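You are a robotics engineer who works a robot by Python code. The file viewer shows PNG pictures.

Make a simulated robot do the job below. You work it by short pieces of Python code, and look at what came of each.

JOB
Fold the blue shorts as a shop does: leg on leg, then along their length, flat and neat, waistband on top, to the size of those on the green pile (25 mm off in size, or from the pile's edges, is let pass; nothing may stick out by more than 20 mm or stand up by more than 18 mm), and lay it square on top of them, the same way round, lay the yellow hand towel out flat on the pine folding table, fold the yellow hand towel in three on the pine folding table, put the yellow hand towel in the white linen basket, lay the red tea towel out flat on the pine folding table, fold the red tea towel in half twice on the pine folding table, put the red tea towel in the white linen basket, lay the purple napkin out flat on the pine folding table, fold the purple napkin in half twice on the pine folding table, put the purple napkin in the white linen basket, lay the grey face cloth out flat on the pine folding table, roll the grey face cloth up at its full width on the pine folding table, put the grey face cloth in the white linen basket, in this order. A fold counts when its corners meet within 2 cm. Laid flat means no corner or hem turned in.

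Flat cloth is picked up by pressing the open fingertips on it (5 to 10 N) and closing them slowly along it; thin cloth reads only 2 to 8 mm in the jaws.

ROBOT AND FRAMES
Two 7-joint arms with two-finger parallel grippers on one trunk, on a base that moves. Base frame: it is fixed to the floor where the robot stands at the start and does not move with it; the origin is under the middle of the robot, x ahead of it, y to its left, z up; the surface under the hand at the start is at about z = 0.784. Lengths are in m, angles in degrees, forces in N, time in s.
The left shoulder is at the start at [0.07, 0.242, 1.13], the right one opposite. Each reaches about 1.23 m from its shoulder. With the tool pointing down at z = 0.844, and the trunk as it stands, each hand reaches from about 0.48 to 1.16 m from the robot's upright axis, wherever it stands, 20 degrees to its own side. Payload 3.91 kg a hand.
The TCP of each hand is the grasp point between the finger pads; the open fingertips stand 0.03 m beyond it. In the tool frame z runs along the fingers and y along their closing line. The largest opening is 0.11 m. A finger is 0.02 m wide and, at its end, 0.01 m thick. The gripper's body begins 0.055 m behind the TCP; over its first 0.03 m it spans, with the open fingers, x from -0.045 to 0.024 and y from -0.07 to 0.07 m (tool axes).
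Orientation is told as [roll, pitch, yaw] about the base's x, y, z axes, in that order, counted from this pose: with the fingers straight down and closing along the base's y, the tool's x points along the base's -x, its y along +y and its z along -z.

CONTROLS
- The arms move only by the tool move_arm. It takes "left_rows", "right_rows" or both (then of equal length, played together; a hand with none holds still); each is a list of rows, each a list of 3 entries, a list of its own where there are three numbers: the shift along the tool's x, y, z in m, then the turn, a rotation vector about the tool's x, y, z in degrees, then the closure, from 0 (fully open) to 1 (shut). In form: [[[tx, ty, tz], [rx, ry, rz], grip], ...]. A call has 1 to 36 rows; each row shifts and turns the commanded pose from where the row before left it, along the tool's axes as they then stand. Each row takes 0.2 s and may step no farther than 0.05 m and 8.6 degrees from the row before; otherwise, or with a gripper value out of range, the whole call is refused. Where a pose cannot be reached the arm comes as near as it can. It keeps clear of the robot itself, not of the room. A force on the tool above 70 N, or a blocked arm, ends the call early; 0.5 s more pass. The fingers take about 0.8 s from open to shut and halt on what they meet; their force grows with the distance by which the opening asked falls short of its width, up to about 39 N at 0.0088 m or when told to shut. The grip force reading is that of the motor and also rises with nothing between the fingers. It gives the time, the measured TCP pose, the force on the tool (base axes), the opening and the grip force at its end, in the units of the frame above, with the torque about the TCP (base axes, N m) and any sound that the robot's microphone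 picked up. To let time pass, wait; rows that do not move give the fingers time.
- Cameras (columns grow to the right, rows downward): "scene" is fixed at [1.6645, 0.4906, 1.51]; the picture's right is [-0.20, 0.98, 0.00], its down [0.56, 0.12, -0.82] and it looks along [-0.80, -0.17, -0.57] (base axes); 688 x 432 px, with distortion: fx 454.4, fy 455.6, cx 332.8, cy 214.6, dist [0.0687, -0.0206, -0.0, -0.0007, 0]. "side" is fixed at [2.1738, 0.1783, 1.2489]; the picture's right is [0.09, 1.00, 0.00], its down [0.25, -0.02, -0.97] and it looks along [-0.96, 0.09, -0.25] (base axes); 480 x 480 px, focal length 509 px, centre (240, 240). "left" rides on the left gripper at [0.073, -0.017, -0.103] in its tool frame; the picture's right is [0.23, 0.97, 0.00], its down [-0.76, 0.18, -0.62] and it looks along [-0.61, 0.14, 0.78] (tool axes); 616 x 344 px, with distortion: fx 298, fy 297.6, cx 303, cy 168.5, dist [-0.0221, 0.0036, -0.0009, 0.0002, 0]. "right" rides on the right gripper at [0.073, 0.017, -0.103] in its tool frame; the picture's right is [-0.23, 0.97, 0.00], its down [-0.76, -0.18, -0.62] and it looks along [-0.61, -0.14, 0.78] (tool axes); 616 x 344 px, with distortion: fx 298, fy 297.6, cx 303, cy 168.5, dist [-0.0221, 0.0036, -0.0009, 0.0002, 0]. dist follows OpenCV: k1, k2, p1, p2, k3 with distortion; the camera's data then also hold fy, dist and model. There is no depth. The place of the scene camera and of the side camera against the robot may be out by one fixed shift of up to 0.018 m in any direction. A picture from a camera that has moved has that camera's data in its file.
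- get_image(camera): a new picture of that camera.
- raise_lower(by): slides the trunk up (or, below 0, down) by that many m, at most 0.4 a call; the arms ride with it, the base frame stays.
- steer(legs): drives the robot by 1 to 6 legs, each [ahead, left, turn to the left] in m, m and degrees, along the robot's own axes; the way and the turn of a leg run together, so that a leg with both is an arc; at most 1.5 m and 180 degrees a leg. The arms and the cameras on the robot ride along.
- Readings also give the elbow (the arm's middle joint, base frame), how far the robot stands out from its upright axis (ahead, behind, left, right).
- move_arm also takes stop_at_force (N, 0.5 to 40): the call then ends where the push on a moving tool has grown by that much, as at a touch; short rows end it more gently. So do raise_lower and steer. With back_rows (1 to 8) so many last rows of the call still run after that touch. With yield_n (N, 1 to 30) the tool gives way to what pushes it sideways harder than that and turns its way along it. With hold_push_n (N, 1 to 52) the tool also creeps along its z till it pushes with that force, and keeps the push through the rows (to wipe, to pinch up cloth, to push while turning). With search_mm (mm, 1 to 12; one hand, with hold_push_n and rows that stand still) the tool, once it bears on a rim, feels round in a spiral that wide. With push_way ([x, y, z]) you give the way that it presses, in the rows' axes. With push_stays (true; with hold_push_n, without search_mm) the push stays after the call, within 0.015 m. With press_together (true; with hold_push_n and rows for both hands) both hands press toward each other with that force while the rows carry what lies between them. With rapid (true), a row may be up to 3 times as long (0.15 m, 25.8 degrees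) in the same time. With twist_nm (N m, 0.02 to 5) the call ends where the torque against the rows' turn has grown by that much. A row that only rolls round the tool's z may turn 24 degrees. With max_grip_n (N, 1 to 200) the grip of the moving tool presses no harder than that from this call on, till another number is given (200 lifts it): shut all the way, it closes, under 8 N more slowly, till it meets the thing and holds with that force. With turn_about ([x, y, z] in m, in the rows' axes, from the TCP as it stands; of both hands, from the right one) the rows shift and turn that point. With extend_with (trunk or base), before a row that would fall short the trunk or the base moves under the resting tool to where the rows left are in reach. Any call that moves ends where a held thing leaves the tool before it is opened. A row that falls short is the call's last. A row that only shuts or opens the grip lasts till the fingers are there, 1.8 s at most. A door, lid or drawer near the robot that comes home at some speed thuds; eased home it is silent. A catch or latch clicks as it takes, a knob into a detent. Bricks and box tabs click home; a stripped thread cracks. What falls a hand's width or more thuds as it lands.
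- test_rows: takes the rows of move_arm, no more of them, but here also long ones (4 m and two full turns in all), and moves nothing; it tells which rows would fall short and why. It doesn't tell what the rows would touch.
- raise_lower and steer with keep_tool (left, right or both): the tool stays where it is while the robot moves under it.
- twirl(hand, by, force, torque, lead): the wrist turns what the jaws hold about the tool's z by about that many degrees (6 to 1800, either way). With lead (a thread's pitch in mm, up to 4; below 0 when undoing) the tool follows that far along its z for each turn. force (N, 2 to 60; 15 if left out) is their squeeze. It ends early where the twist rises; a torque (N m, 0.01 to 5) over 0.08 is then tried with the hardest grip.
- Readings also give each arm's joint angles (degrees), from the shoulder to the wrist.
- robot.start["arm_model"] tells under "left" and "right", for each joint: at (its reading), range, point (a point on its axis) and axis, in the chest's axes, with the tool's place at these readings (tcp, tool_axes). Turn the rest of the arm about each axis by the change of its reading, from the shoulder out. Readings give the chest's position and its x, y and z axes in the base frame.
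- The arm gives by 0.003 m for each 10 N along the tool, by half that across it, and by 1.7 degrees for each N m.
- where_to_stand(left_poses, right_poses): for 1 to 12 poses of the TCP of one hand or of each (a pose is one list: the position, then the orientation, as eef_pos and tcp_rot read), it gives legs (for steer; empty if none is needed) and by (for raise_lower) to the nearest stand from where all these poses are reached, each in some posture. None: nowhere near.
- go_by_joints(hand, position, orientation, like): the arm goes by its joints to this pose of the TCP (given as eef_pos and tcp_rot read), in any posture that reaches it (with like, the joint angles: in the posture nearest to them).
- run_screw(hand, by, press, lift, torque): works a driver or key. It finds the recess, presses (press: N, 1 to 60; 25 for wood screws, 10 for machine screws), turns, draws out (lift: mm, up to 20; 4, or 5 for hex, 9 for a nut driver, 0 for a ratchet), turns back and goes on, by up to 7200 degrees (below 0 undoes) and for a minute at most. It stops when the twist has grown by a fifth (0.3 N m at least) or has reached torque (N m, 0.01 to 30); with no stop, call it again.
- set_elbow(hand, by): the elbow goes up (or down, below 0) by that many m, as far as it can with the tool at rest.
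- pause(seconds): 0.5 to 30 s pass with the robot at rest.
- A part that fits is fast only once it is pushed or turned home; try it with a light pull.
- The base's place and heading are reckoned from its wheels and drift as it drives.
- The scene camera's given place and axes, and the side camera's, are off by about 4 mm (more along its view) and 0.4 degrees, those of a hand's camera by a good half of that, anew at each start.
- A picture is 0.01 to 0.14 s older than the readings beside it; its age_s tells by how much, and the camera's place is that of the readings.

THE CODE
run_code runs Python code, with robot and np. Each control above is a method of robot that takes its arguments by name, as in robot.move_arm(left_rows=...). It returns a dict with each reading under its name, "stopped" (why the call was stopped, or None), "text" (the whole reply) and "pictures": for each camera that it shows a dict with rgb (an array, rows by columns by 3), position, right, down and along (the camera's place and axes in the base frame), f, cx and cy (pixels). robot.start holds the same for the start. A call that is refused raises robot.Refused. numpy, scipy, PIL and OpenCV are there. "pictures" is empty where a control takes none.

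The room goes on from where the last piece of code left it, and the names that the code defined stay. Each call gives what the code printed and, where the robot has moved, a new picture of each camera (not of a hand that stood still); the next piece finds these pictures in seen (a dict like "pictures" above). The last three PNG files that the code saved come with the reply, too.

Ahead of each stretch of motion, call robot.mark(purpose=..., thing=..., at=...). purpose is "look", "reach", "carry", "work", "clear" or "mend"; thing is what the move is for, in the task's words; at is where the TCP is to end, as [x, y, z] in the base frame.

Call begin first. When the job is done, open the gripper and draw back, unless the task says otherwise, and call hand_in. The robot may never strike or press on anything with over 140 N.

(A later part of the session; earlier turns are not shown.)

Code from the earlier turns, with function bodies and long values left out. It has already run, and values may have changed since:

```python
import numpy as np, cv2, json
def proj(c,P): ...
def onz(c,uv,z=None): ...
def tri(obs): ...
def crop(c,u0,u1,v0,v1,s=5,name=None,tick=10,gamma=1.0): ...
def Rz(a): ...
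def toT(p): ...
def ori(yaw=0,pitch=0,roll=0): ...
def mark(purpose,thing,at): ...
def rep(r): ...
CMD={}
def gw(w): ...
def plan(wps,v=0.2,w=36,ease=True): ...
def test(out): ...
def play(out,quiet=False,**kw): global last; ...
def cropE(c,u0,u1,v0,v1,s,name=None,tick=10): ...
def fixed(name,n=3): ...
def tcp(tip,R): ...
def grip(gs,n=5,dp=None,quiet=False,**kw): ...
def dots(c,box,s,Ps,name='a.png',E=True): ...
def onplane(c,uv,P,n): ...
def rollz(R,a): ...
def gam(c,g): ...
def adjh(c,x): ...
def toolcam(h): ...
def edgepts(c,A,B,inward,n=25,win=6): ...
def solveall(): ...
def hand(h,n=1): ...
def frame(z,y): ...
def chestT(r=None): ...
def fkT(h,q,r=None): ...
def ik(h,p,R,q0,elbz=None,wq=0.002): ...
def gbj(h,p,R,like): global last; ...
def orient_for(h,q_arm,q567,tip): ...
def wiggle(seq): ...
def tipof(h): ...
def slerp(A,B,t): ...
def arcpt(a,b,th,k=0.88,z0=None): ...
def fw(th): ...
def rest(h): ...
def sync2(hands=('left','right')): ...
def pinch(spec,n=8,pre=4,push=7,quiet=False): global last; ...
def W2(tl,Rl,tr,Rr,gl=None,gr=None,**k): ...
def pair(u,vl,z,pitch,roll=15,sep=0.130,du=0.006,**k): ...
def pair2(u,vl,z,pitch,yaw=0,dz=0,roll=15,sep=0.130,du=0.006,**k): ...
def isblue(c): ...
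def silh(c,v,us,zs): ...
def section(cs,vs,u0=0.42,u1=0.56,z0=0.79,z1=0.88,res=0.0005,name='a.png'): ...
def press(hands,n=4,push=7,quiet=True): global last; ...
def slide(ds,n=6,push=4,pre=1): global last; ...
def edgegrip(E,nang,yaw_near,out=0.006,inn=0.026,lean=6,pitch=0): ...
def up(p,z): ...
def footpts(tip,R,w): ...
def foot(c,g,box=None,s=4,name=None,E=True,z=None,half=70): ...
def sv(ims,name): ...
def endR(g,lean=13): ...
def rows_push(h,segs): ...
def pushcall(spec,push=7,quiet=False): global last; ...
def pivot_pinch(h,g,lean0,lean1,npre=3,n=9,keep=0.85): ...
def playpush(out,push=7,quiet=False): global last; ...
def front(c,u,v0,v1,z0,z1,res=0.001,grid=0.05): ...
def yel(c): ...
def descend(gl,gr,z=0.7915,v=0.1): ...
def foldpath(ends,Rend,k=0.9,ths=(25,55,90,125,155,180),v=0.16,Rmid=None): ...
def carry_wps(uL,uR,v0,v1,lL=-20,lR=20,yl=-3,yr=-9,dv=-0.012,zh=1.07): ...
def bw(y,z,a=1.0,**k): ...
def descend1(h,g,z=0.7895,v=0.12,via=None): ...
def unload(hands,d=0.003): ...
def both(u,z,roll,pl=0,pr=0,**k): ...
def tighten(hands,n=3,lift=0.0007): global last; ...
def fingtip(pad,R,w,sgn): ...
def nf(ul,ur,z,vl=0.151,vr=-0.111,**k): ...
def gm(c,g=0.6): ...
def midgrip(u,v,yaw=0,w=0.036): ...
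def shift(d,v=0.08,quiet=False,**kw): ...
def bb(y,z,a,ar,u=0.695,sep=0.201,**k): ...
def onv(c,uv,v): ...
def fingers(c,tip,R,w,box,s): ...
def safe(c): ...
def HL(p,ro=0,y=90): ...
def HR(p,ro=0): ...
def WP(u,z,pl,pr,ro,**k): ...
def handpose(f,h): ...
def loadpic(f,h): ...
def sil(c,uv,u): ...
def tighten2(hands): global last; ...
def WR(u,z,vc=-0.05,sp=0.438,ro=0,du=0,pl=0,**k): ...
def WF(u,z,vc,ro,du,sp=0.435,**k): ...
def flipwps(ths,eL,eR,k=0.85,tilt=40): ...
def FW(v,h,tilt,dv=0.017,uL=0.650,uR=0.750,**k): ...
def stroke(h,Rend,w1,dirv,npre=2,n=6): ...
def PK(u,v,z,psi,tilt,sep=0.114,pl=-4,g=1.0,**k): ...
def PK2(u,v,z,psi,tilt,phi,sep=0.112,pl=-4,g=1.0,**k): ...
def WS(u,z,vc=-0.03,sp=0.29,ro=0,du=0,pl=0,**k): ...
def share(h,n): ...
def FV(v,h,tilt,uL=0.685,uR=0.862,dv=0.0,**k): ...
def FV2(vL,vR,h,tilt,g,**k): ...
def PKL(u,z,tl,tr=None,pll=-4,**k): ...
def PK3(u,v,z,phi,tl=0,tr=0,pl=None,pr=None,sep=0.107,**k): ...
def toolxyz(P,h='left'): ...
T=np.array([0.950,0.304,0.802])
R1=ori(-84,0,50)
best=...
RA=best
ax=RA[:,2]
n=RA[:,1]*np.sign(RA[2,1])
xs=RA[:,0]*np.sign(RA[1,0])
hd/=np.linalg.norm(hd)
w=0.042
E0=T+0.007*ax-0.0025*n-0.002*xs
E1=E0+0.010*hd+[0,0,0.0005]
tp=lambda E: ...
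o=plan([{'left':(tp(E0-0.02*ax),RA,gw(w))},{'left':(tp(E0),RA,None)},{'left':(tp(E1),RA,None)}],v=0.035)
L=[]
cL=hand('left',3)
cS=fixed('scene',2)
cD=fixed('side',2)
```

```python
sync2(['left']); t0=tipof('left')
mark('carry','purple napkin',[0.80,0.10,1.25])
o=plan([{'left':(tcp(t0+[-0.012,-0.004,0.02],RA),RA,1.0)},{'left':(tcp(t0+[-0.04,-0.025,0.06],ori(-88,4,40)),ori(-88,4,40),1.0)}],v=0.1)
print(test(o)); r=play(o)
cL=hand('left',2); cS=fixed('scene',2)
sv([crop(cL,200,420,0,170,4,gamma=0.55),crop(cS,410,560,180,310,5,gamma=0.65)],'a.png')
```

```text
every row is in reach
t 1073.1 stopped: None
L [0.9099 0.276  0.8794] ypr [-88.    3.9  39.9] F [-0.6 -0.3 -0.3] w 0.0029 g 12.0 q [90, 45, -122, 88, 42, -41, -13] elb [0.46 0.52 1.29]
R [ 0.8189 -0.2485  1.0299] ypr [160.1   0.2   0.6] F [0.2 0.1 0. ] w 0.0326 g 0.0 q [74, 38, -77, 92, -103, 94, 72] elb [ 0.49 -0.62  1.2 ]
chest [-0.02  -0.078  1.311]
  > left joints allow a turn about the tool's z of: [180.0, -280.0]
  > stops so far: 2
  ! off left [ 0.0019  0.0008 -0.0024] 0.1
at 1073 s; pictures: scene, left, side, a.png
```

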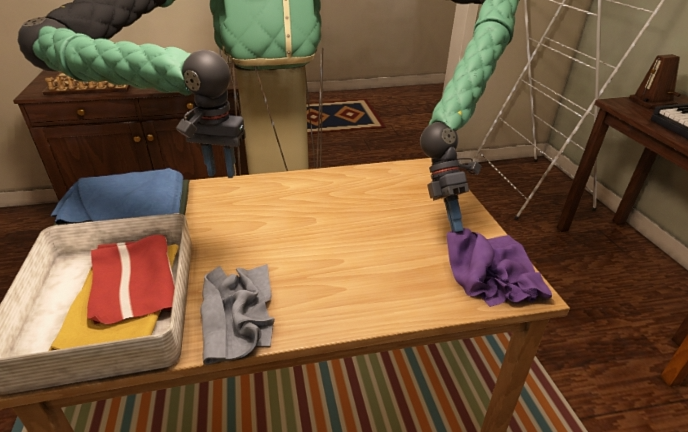

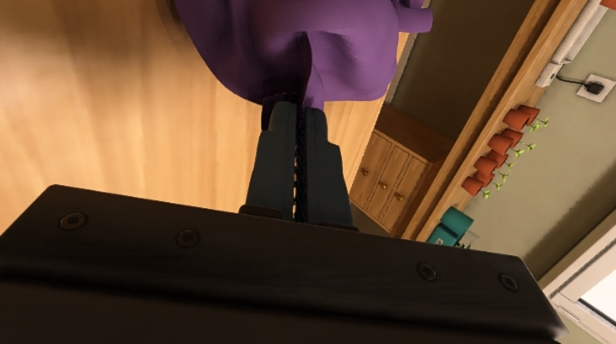

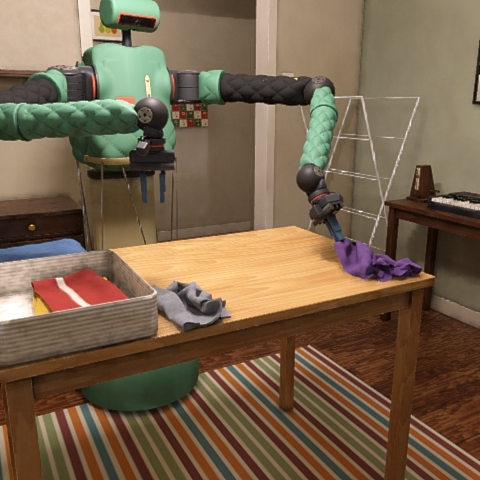

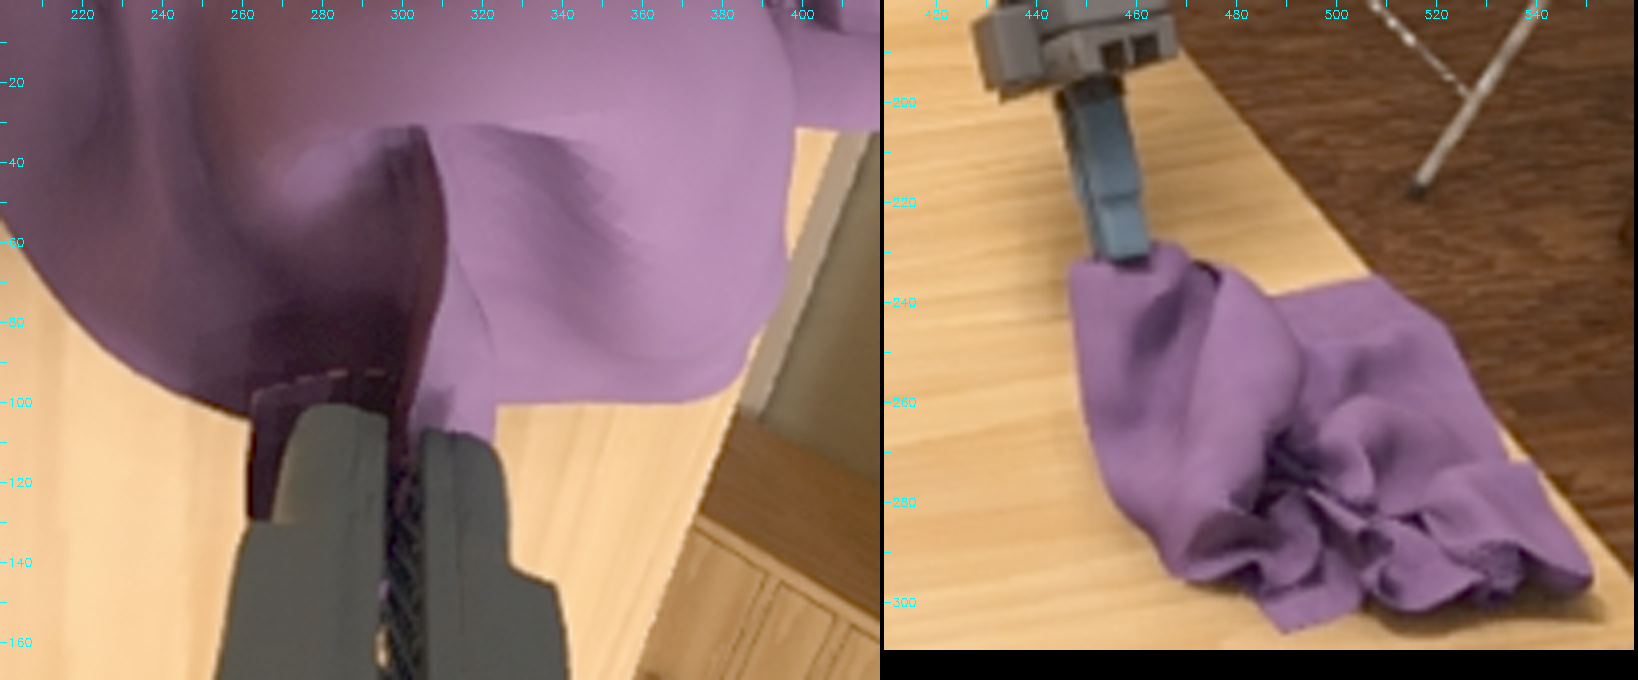

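```python
o=plan([{'left':(tcp([0.90,0.24,1.02],ori(-85,0,25)),ori(-85,0,25),1.0)},{'left':(tcp([0.87,0.20,1.20],ori(-80,0,12)),ori(-80,0,12),1.0)},{'left':(tcp([0.82,0.13,1.28],ori(-80,0,10)),ori(-80,0,10),1.0)}],v=0.2)
print(test(o)); r=play(o)
cL=hand('left',2); cS=fixed('scene',3); cD=fixed('side',3)
sv([crop(cS,340,500,0,290,4,gamma=0.65),crop(cD,250,400,60,290,5,gamma=0.65)],'a.png'); crop(cL,180,440,0,200,5,'b.png',gamma=0.55)
```

```text
every row is in reach
t 1076.4 stopped: None
L [0.8158 0.1299 1.3081] ypr [-79.9   0.3  10.1] F [ 0.4 -0.3 -0.4] w 0.0029 g 12.4 q [119, 40, -111, 95, 103, -82, -29] elb [0.44 0.48 1.51]
R [ 0.8188 -0.2489  1.0299] ypr [160.1   0.2   0.5] F [ 1.  -0.2  0.3] w 0.0326 g 0.1 q [74, 38, -77, 92, -103, 94, 72] elb [ 0.49 -0.62  1.19]
chest [-0.021 -0.077  1.309]
  > left joints allow a turn about the tool's z of: [140.0, -210.0]
  > stops so far: 2
at 1080 s; pictures: scene, left, side, a.png, b.png
```

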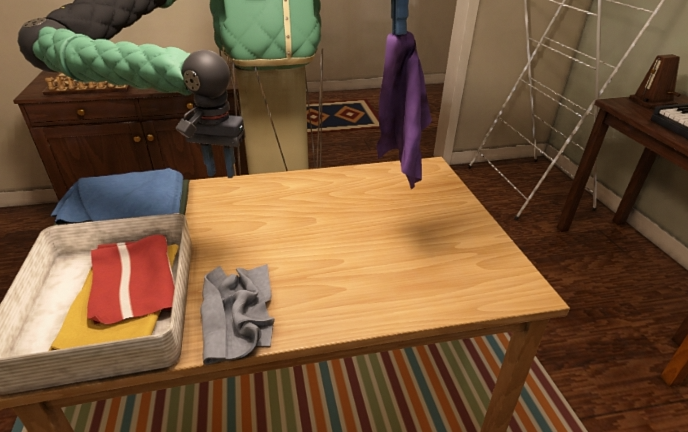

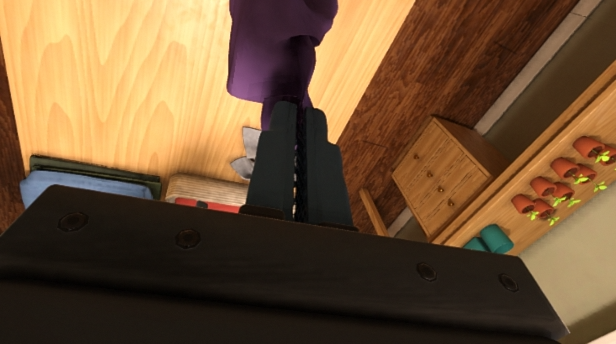

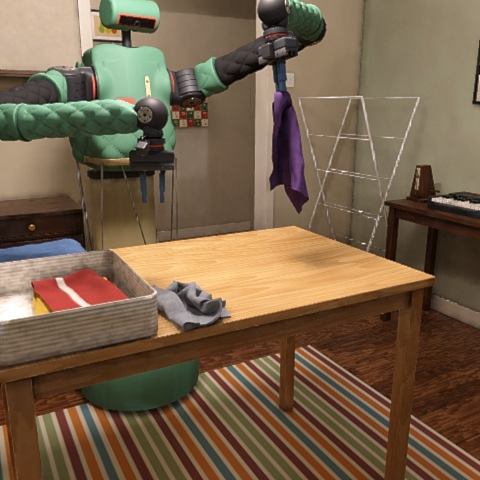

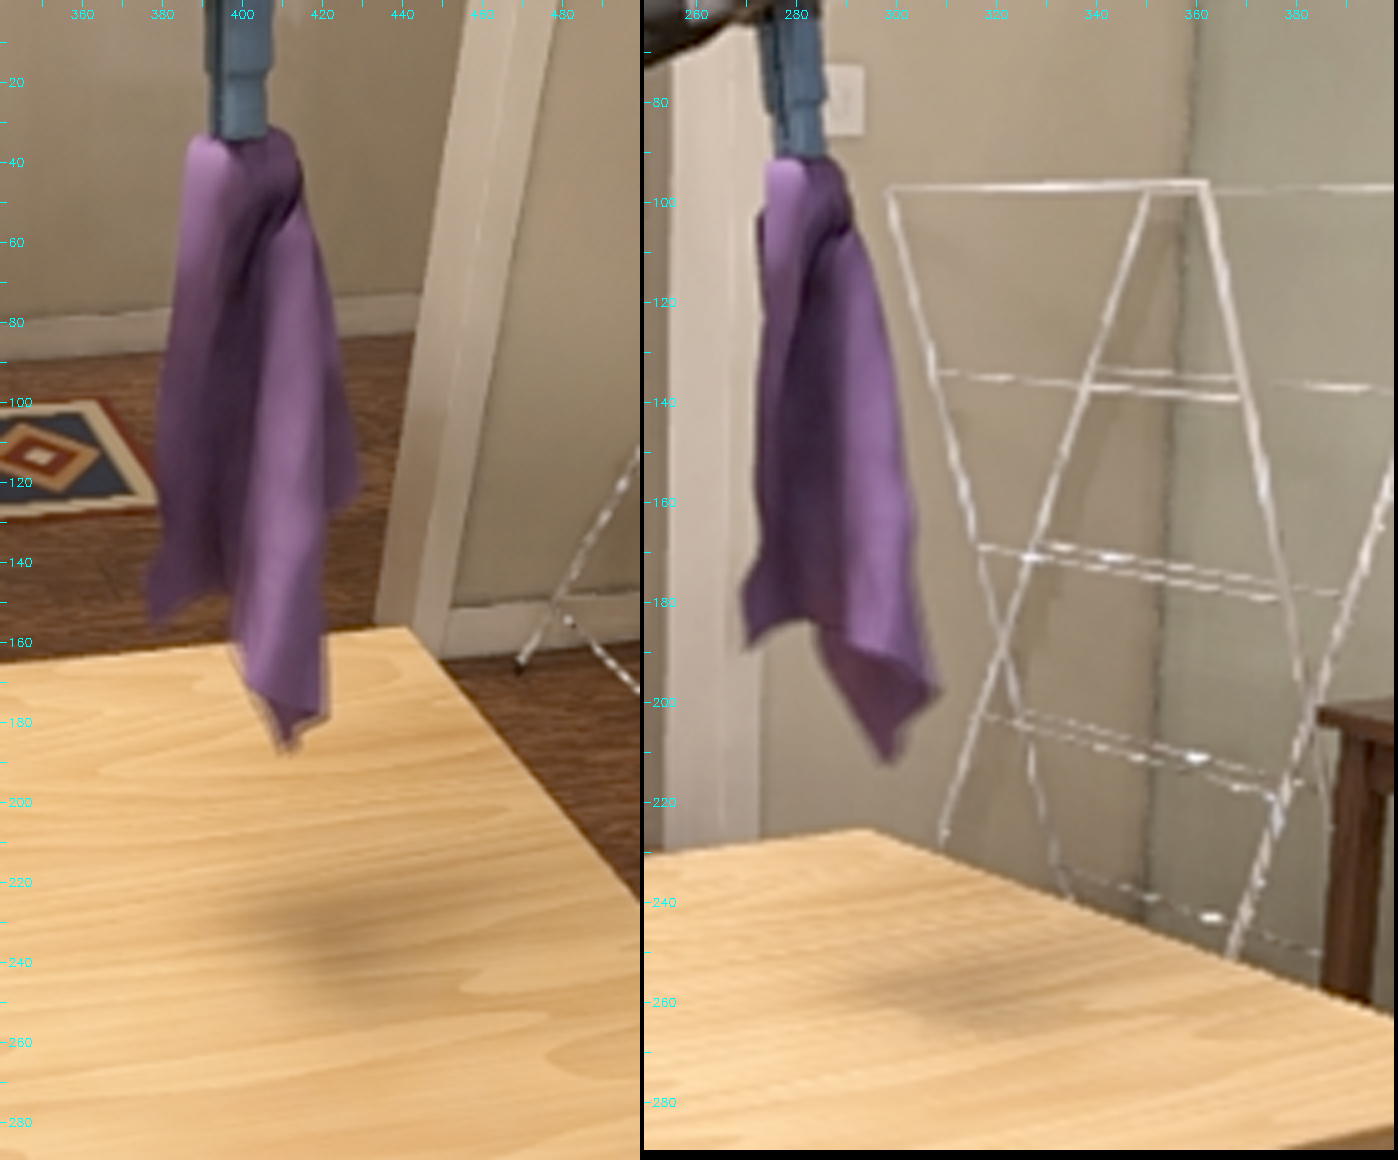

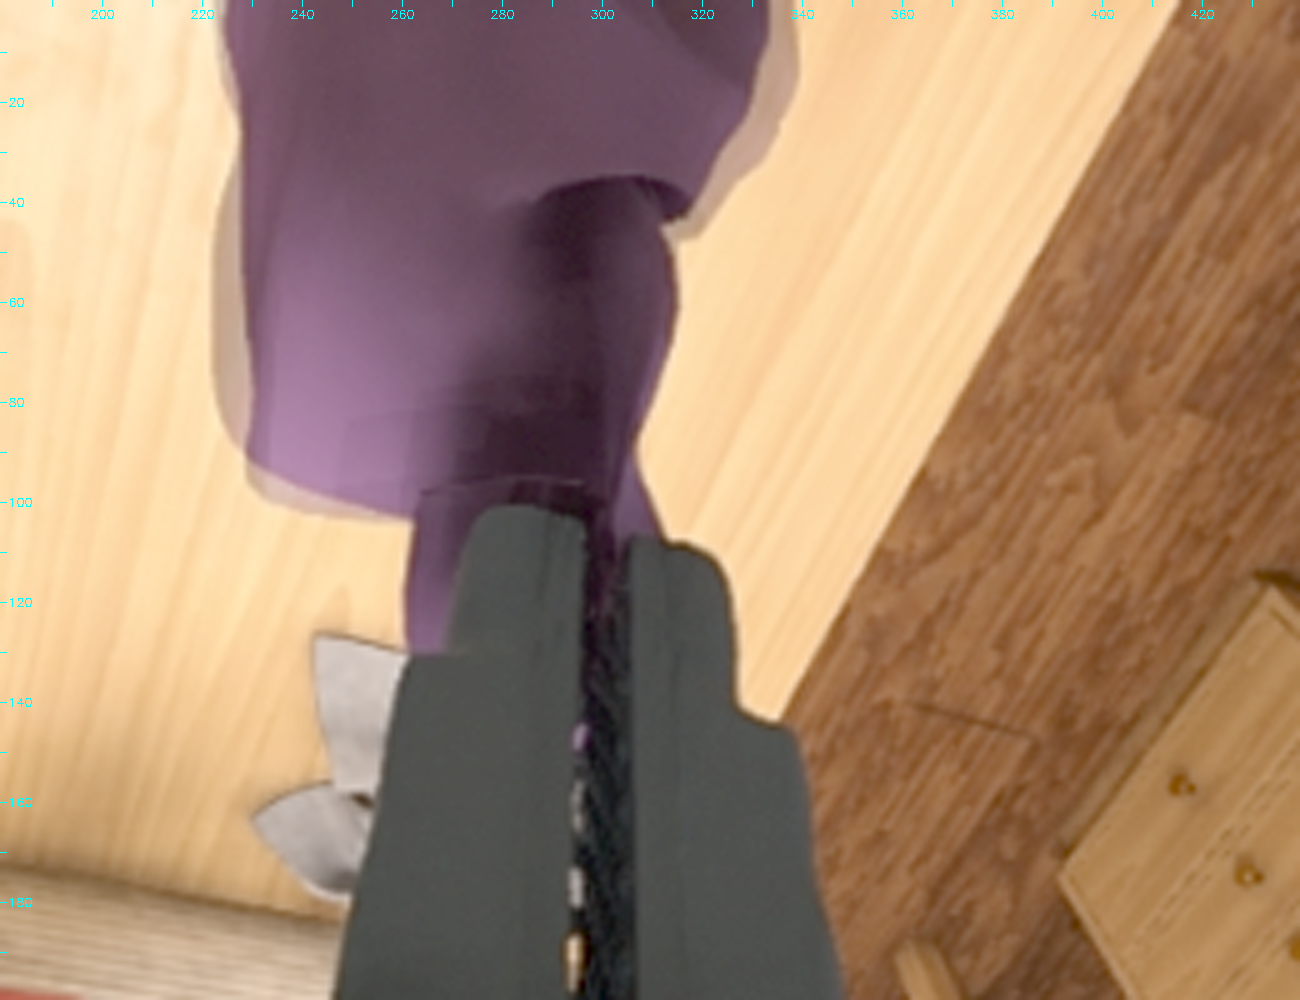

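```python
cS=fixed('scene',1); cD=fixed('side',1); cS2=fixed('scene',1)
print(np.abs(cS['rgb'][100:200,370:440].astype(int)-cS2['rgb'][100:200,370:440]).max())
cS=fixed('scene',5); cD=fixed('side',5)
sv([crop(cS,360,445,20,200,7,gamma=0.55),crop(cD,255,320,80,220,9,gamma=0.55)],'a.png')
cR=hand('right',1)
```

```text
5
at 1080 s; pictures: a.png
```

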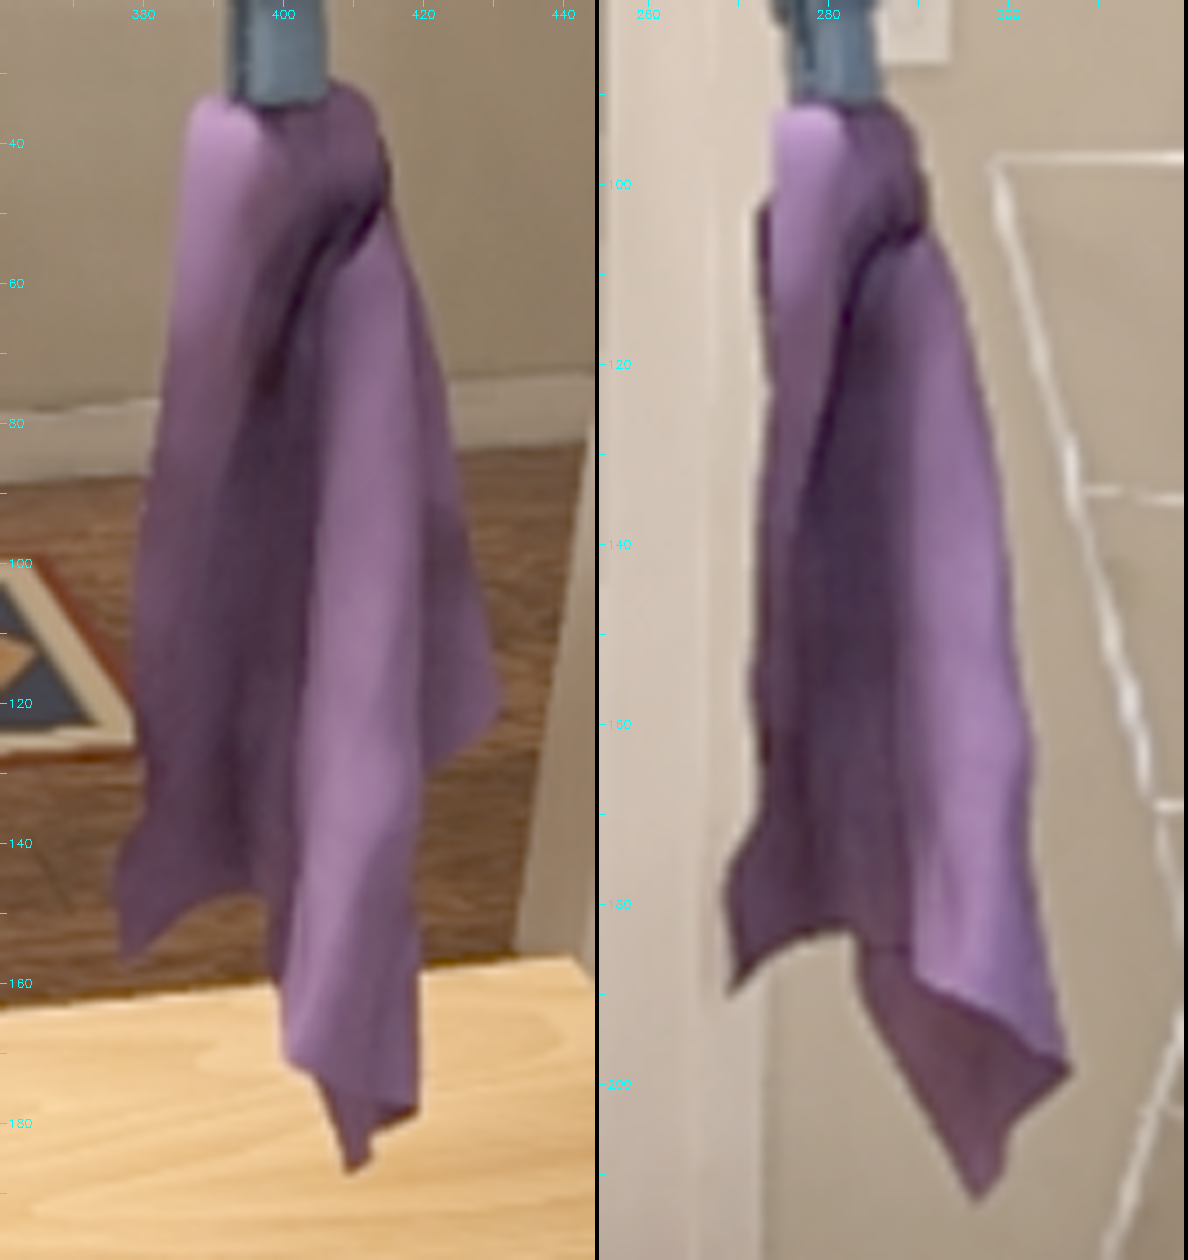

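```python
for a,b in [((410,187.5),(296.5,213.5)),((378,157.5),(269,190.5)),((375.5,147),(268.3,179)),((380.5,136),(272.5,170)),((387,149.5),(275,184.5)),((394,147),(281,183)),((419,178),(307,198.5)),((400,169),(289.5,187)),((431,119),(302.5,163)),((388,35),(275,92))]:
    P,e=tri([(cS,a),(cD,b)]); print(a,P.round(3),e, np.linalg.norm(P-tipof('left')).round(3))
print(cS['position'],cD['position'])
```

```text
(410, 187.5) [0.832 0.187 0.929] [[-0.3, -0.2], [0.2, 0.1]] 0.356
(378, 157.5) [0.795 0.113 0.998] [[-0.4, -0.3], [0.3, 0.2]] 0.284
(375.5, 147) [0.812 0.101 1.035] [[-0.5, -0.4], [0.4, 0.3]] 0.247
(380.5, 136) [0.815 0.111 1.061] [[0.0, 0.1], [-0.0, -0.0]] 0.22
(387, 149.5) [0.79  0.136 1.014] [[-0.2, -0.2], [0.2, 0.1]] 0.268
(394, 147) [0.792 0.154 1.019] [[0.4, 0.4], [-0.3, -0.2]] 0.264
(419, 178) [0.882 0.188 0.983] [[0.1, 0.1], [-0.1, -0.1]] 0.309
(400, 169) [0.882 0.135 1.016] [[-2.4, -1.9], [2.0, 1.2]] 0.271
(431, 119) [0.765 0.247 1.07 ] [[0.1, 0.1], [-0.1, -0.1]] 0.246
(388, 35) [0.822 0.11  1.277] [[0.1, 0.2], [-0.1, -0.1]] 0.02
[ 1.72063715 -0.16269132  1.50299321] [ 2.07653324 -0.64081024  1.24137052]
at 1080 s; pictures: none, as the robot has not moved
```

```python
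B=np.array([0.795,0.113,0.998]); RB=ori(-72,82,0); axB=RB[:,2]; print(axB, RB[:,1], RB[:,0])
pre=B+[0.003,0,0.012]-0.07*axB
mark('reach','purple napkin corner',tcp(B,RB))
o=plan([{'right':(tcp([0.83,-0.16,1.0],ori(-140,25,0)),ori(-140,25,0),gw(0.05))},{'right':(tcp([0.83,-0.06,1.0],ori(-90,60,0)),ori(-90,60,0),None)},{'right':(tcp(pre,RB),RB,None)}],v=0.22,w=42)
print(test(o))
```

```text
[-0.30600966  0.9418009  -0.1391731 ] [0.95105652 0.30901699 0.        ] [-0.04300685  0.13236148  0.99026807]
every row is in reach
at 1080 s; pictures: scene, side
```

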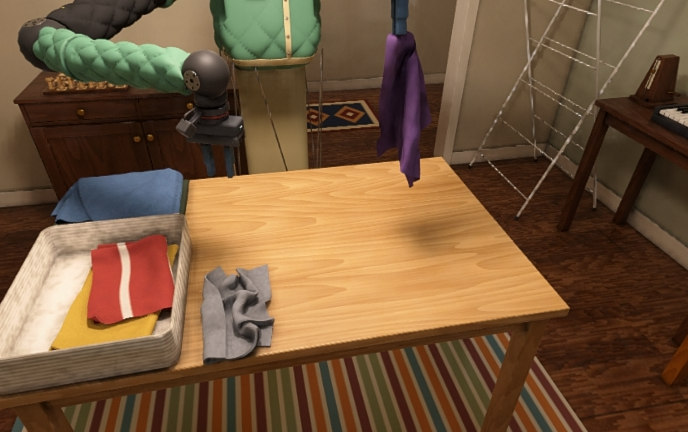

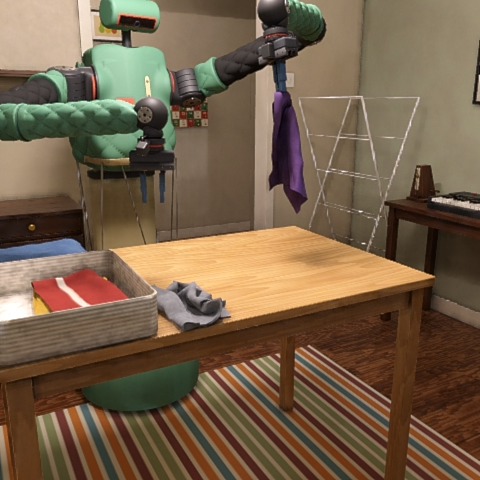

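```python
def play2(o,cuts,zmin=1.02,**kw):
    n=len(next(iter(o.values()))); ks=[0]+[int(n*c) for c in cuts]+[n]
    for a,b in zip(ks[:-1],ks[1:]):
        r=play({h:o[h][a:b] for h in o},quiet=b<n,**kw)
        e=toT(r['right_elbow']); 
        if b<n: print('elbow',e.round(2))
        if r['stopped'] or e[2]<zmin:
            rep(r); print('HALT at',b,'of',n); return r
    return r
r=play2(o,[0.65],1.06)
cR=hand('right',2); cS=fixed('scene',2); cD=fixed('side',2)
crop(cR,180,440,0,200,5,'a.png',gamma=0.55); print(proj(cR,B))
```

```text
elbow [ 0.46 -0.63  1.13]
t 1085.3 stopped: None
L [0.8157 0.1305 1.3077] ypr [-79.9   0.2  10. ] F [-0.7  0.9 -0.8] w 0.0029 g 11.9 q [119, 40, -111, 95, 103, -82, -28] elb [0.44 0.48 1.51]
R [0.8281 0.0191 1.0241] ypr [-71.5  81.9   0.7] F [ 0.7 -0.7  0.3] w 0.0499 g 0.1 q [53, 18, -54, 71, -52, 70, -80] elb [ 0.49 -0.46  1.01]
chest [-0.022 -0.076  1.311]
  > right joints allow a turn about the tool's z of: [300.0, -100.0]
  > stops so far: 2
t 1085.3 stopped: None
L [0.8157 0.1305 1.3077] ypr [-79.9   0.2  10. ] F [-0.7  0.9 -0.8] w 0.0029 g 11.9 q [119, 40, -111, 95, 103, -82, -28] elb [0.44 0.48 1.51]
R [0.8281 0.0191 1.0241] ypr [-71.5  81.9   0.7] F [ 0.7 -0.7  0.3] w 0.0499 g 0.1 q [53, 18, -54, 71, -52, 70, -80] elb [ 0.49 -0.46  1.01]
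chest [-0.022 -0.076  1.311]
  > right joints allow a turn about the tool's z of: [300.0, -100.0]
  > stops so far: 2
HALT at 20 of 20
[299.75917682  83.67154262]
at 1085 s; pictures: scene, right, side, a.png
```

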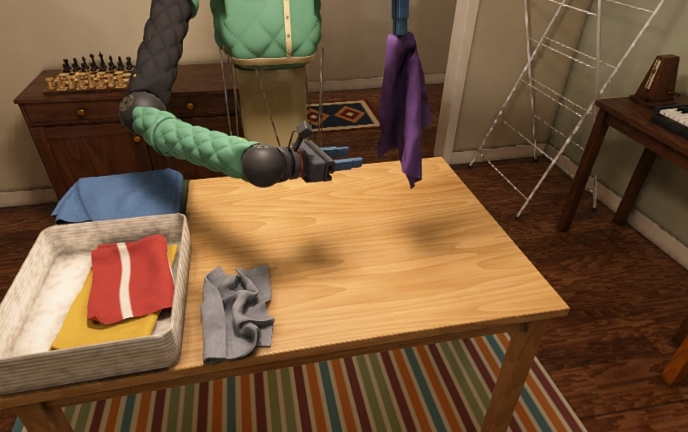

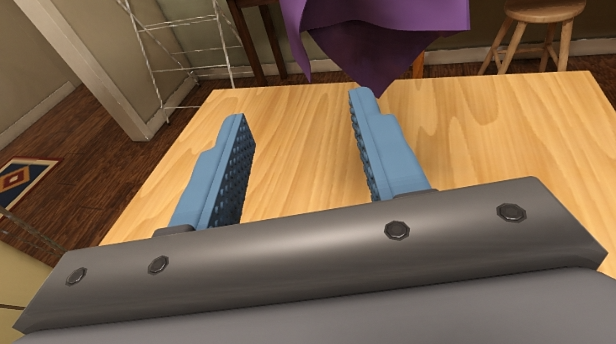

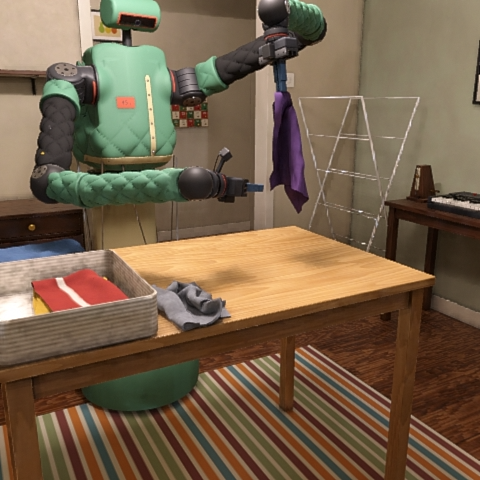

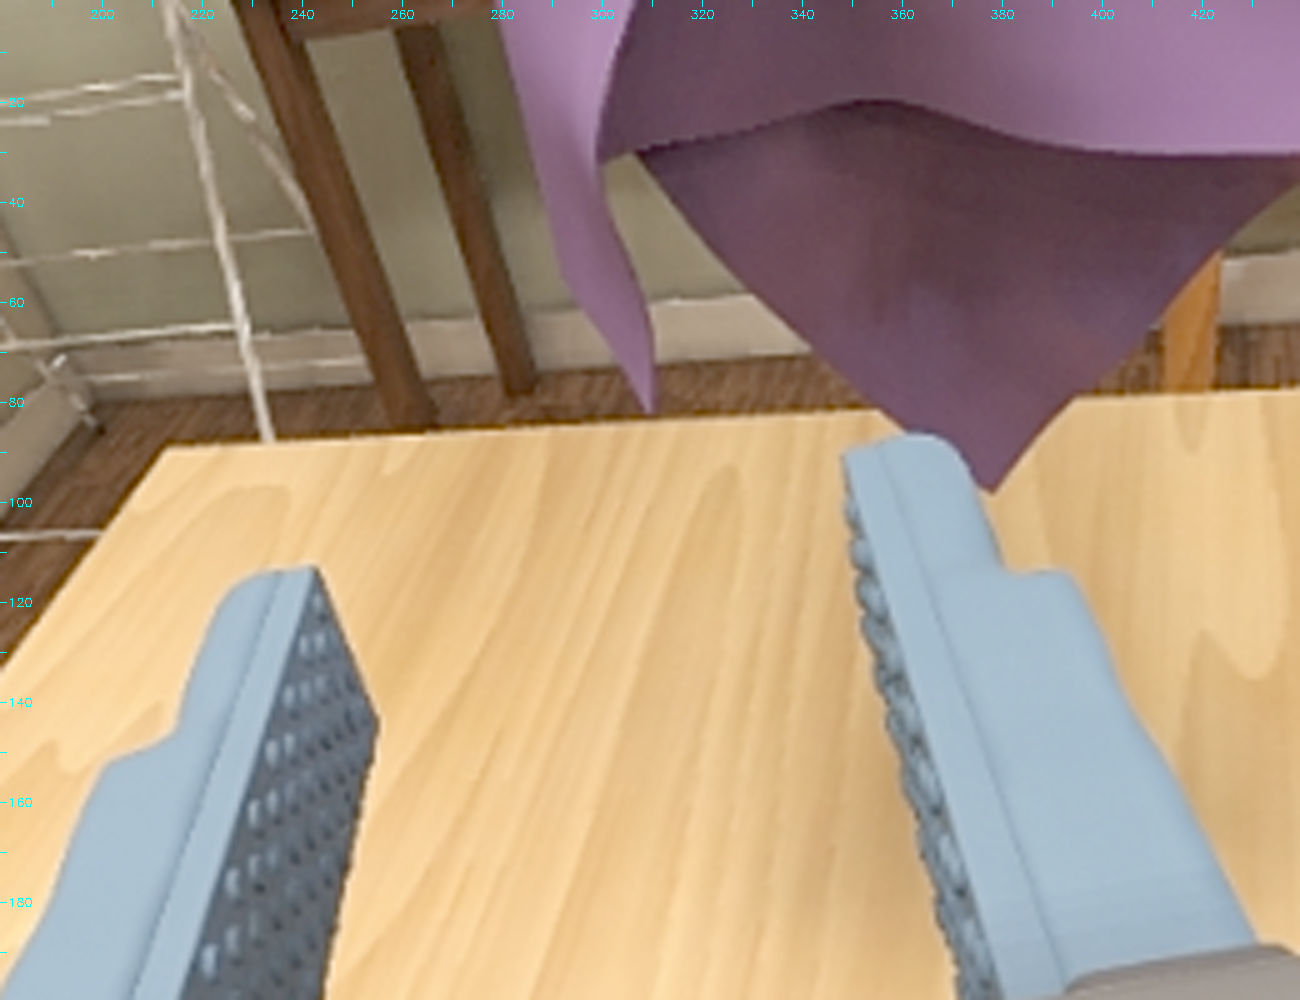

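```python
B,e=tri([(cR,(309.5,82.5)),(cS,(378,157.5)),(cD,(269,190.5))]); print(B.round(4),e)
B2,e=tri([(cR,(299,31)),(cS,(375.5,147)),(cD,(268.3,179))]); print(B2.round(4),e)
B3,e=tri([(cR,(292,54)),(cS,(387,149.5)),(cD,(275,184.5))]); print(B3.round(4),e)
tB=B+0.019*axB+np.array([0,0,0.0135])
print(tB)
o=plan([{'right':(tcp(tB,RB),RB,gw(0.045))}],v=0.1)
print(test(o)); r=play(o)
cR=hand('right',1); cS=fixed('scene',1); cD=fixed('side',1)
sv([crop(cR,220,400,20,190,4,gamma=0.55),crop(cS,345,415,115,185,9,gamma=0.6)],'a.png'); crop(cD,240,300,160,210,12,'b.png',gamma=0.6)
```

```text
[0.8025 0.1106 1.0003] [[-1.4, -0.2], [-0.8, 0.3], [0.7, -0.1]]
[0.8082 0.1028 1.0355] [[2.6, 6.6], [-0.0, -1.5], [0.3, -0.2]]
[0.7849 0.1379 1.011 ] [[0.1, -3.6], [-0.2, -0.1], [-0.3, 0.8]]
[0.79667832 0.12846149 1.01119507]
every row is in reach
t 1087.3 stopped: None
L [0.8148 0.13   1.3077] ypr [-79.9   0.2  10. ] F [-0.5  0.3 -0.1] w 0.0029 g 11.7 q [119, 40, -111, 95, 103, -82, -29] elb [0.44 0.48 1.51]
R [0.8043 0.1031 1.0135] ypr [-70.6  81.6   1.5] F [ 0.1 -0.7 -0.1] w 0.0466 g 0.0 q [53, 13, -57, 71, -54, 65, -79] elb [ 0.49 -0.41  1.  ]
chest [-0.021 -0.076  1.309]
  > right joints allow a turn about the tool's z of: [310.0, -100.0]
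  > stops so far: 2
  ! off right [-0.0016  0.0029 -0.0019] 0.5
at 1087 s; pictures: scene, right, side, a.png, b.png
```

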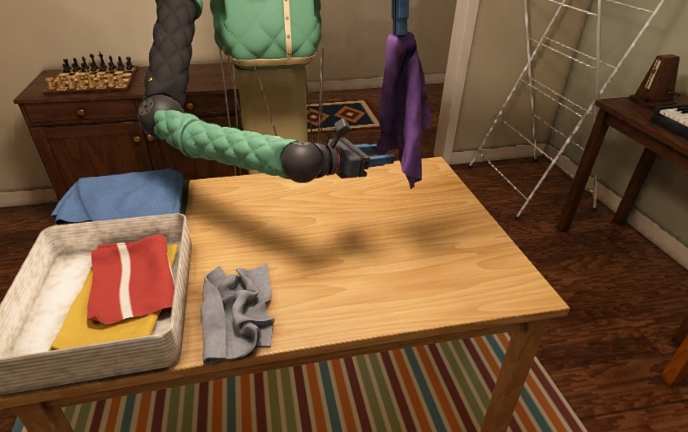

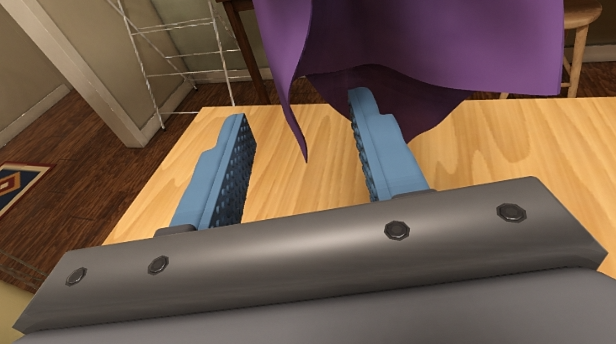

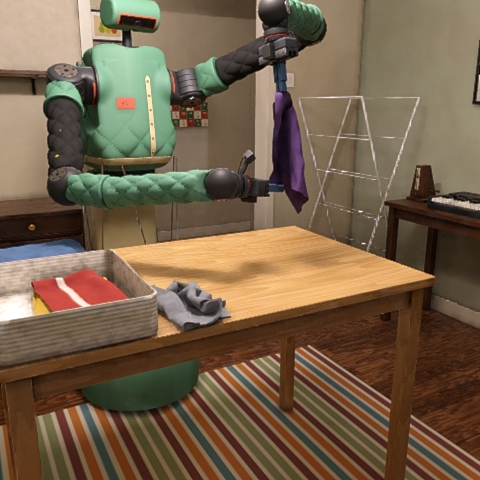

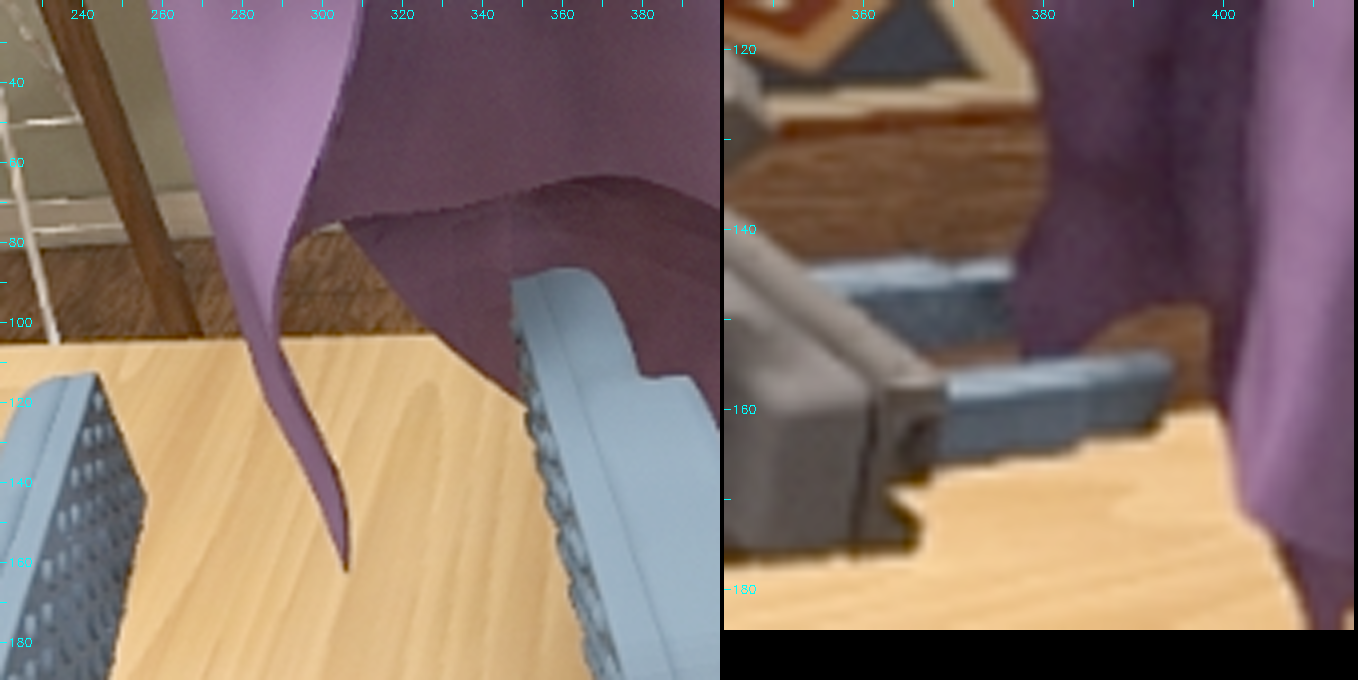

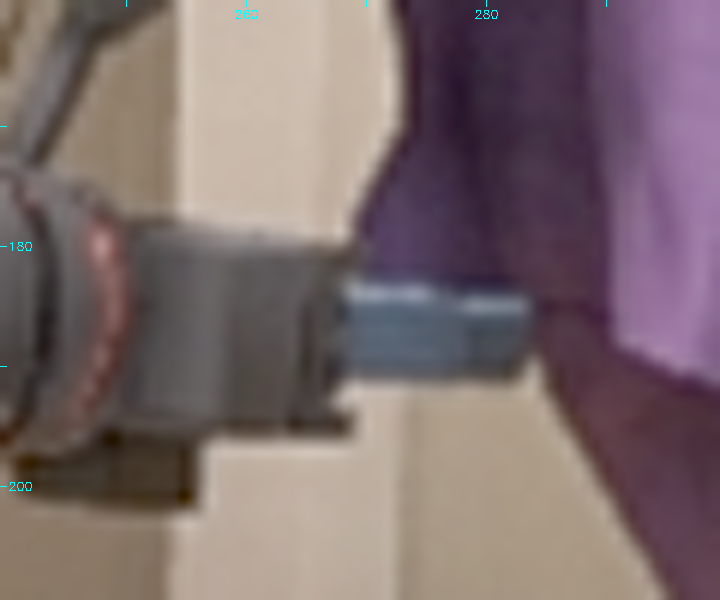

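```python
r=robot.move_arm(right_rows=[[[0,0,0],[0,0,0],1.0]],max_grip_n=10); last=r; CMD['right'][2]=1.0; print(r['right_grip_width'],r['right_grasp_force'])
assert r['right_grip_width']>0.0008
sync2()
mark('work','purple napkin',[0.80,-0.10,1.2])
o=plan([W2([0.815,0.14,1.26],ori(-82,0,8),[0.80,0.04,1.07],ori(-78,62,0),1.0,1.0),
        W2([0.805,0.155,1.21],ori(-87,0,3),[0.80,-0.06,1.14],ori(-86,30,0),1.0,1.0),
        W2([0.80,0.165,1.17],ori(-90,0,0),[0.80,-0.10,1.17],ori(-90,5,0),1.0,1.0)],v=0.15)
print(test(o)); r=play2(o,[],1.0)
cS=fixed('scene',1); cD=fixed('side',1); cR=hand('right',1); cL=hand('left',1)
sv([crop(cS,240,450,30,230,4,gamma=0.6),crop(cD,170,320,90,250,5,gamma=0.6)],'a.png')
```

```text
0.002 12.3
every row is in reach
t 1094.5 stopped: None
L [0.8027 0.1631 1.2   ] ypr [-89.9  -0.4   0.1] F [-0.  -1.4  0.9] w 0.0029 g 11.7 q [112, 43, -113, 95, 106, -81, -42] elb [0.45 0.51 1.45]
R [ 0.8016 -0.1036  1.1997] ypr [-90.1   4.9  -0.2] F [ 0.4  1.8 -1.3] w 0.002 g 11.9 q [91, 28, -83, 91, -86, 93, -27] elb [ 0.55 -0.54  1.32]
chest [-0.021 -0.077  1.309]
  > left joints allow a turn about the tool's z of: [130.0, -220.0]
  > right joints allow a turn about the tool's z of: [200.0, -140.0]
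  > stops so far: 2
  ! off left [ 0.0027 -0.0019  0.    ] 0.4
at 1096 s; pictures: scene, right, left, side, a.png
```

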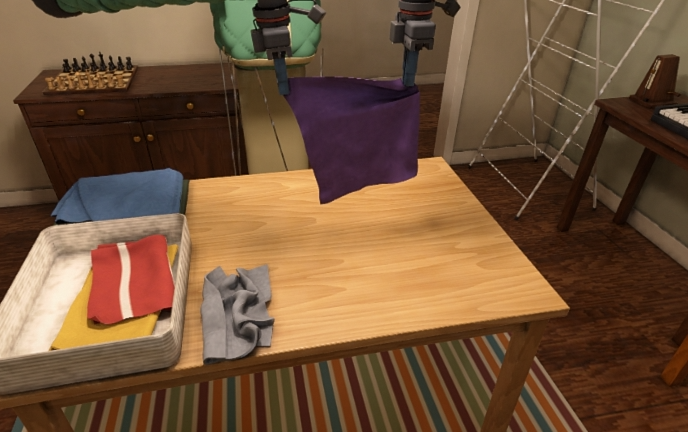

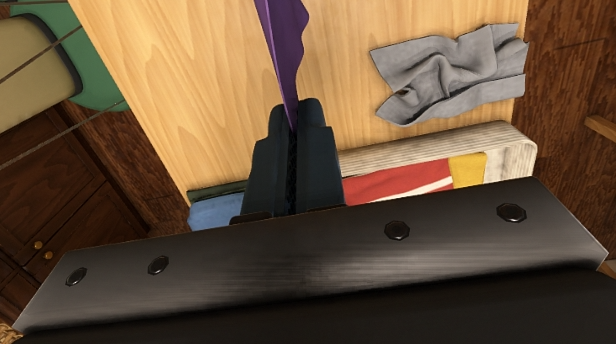

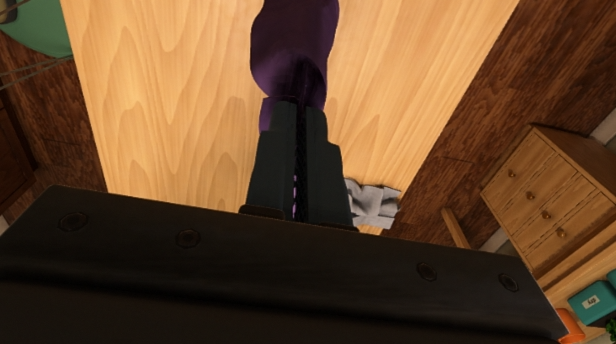

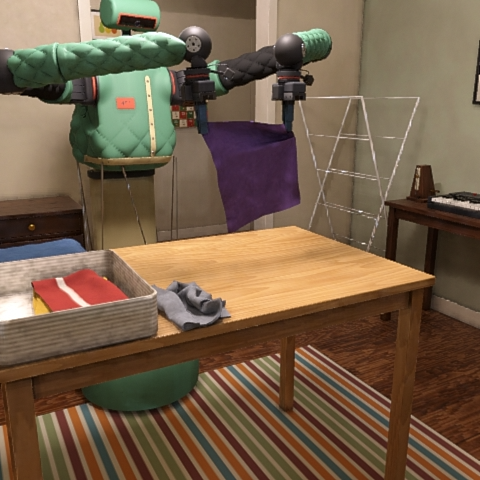

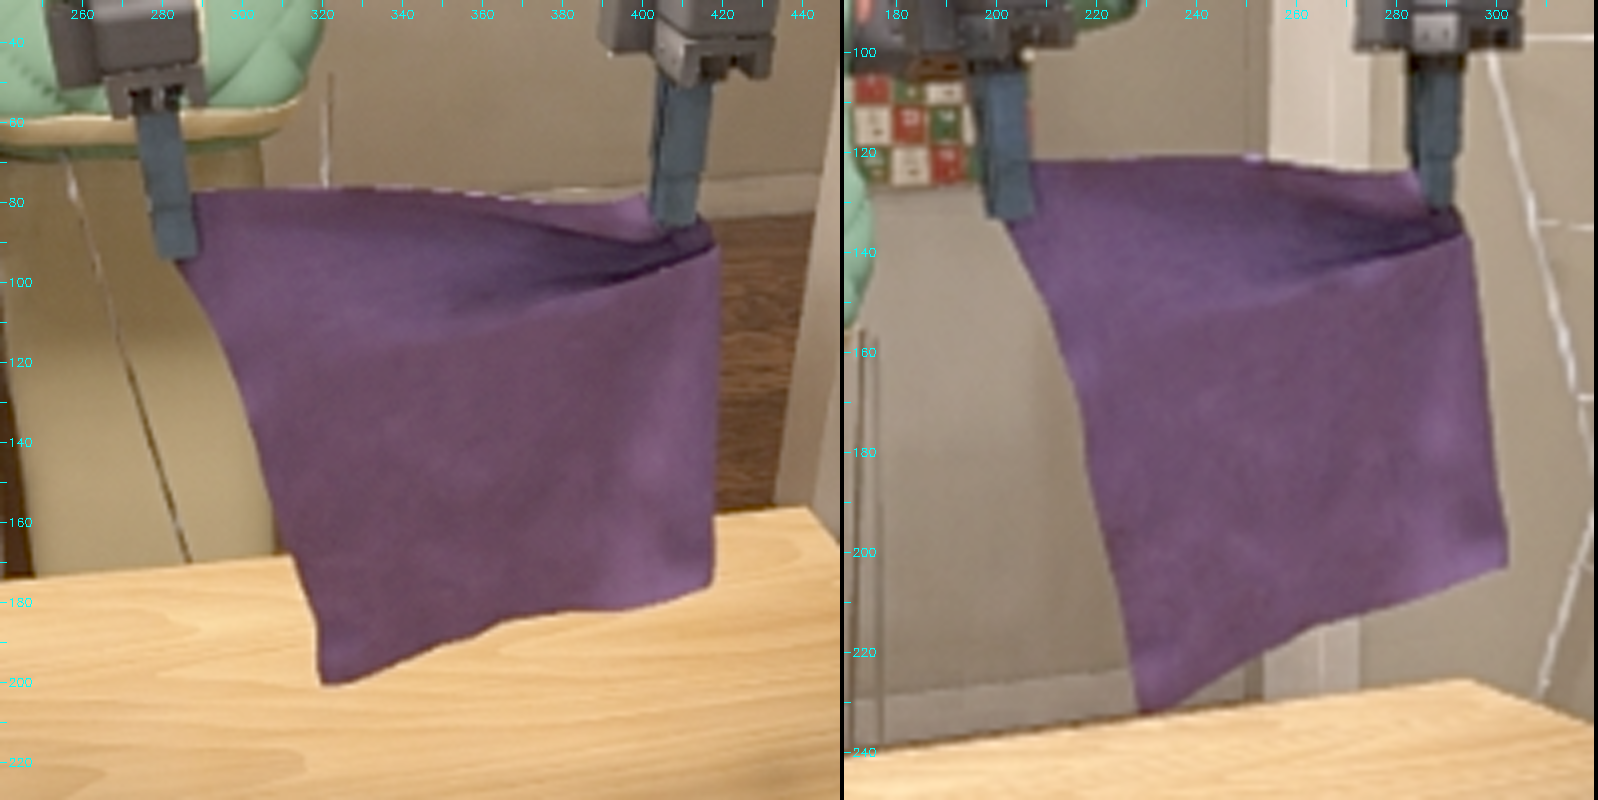

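```python
cS=fixed('scene',4); cD=fixed('side',4); cL=hand('left',3); sync2()
Ps=[]
for a,b in [((320,201),(229,232.5)),((417.5,175.5),(302,203)),((401,78),(283,123)),((289,77),(207,122)),((419,91),(295,137))]:
    P,e=tri([(cS,a),(cD,b)]); Ps.append(P); print(a,P.round(3),e)
print(np.linalg.norm(Ps[0]-Ps[1]),np.linalg.norm(Ps[0]-Ps[3]),np.linalg.norm(Ps[1]-tipof('left')),tipof('left'),tipof('right'))
sv([cropE(cL,230,360,20,160,6),crop(cS,380,430,60,110,14,gamma=0.55)],'a.png')
```

```text
(320, 201) [ 0.799 -0.024  0.89 ] [[1.1, 1.0], [-1.0, -0.7]]
(417.5, 175.5) [0.834 0.203 0.961] [[0.2, 0.2], [-0.2, -0.1]]
(401, 78) [0.816 0.145 1.191] [[-0.8, -0.7], [0.6, 0.5]]
(289, 77) [ 0.798 -0.085  1.198] [[0.3, 0.4], [-0.3, -0.3]]
(419, 91) [0.796 0.197 1.151] [[0.1, 0.1], [-0.1, -0.0]]
0.2405420200059502 0.3145007149119258 0.21683374154164775 [0.80066242 0.16530185 1.17149296] [ 0.80194697 -0.10026594  1.16930061]
at 1096 s; pictures: a.png
```

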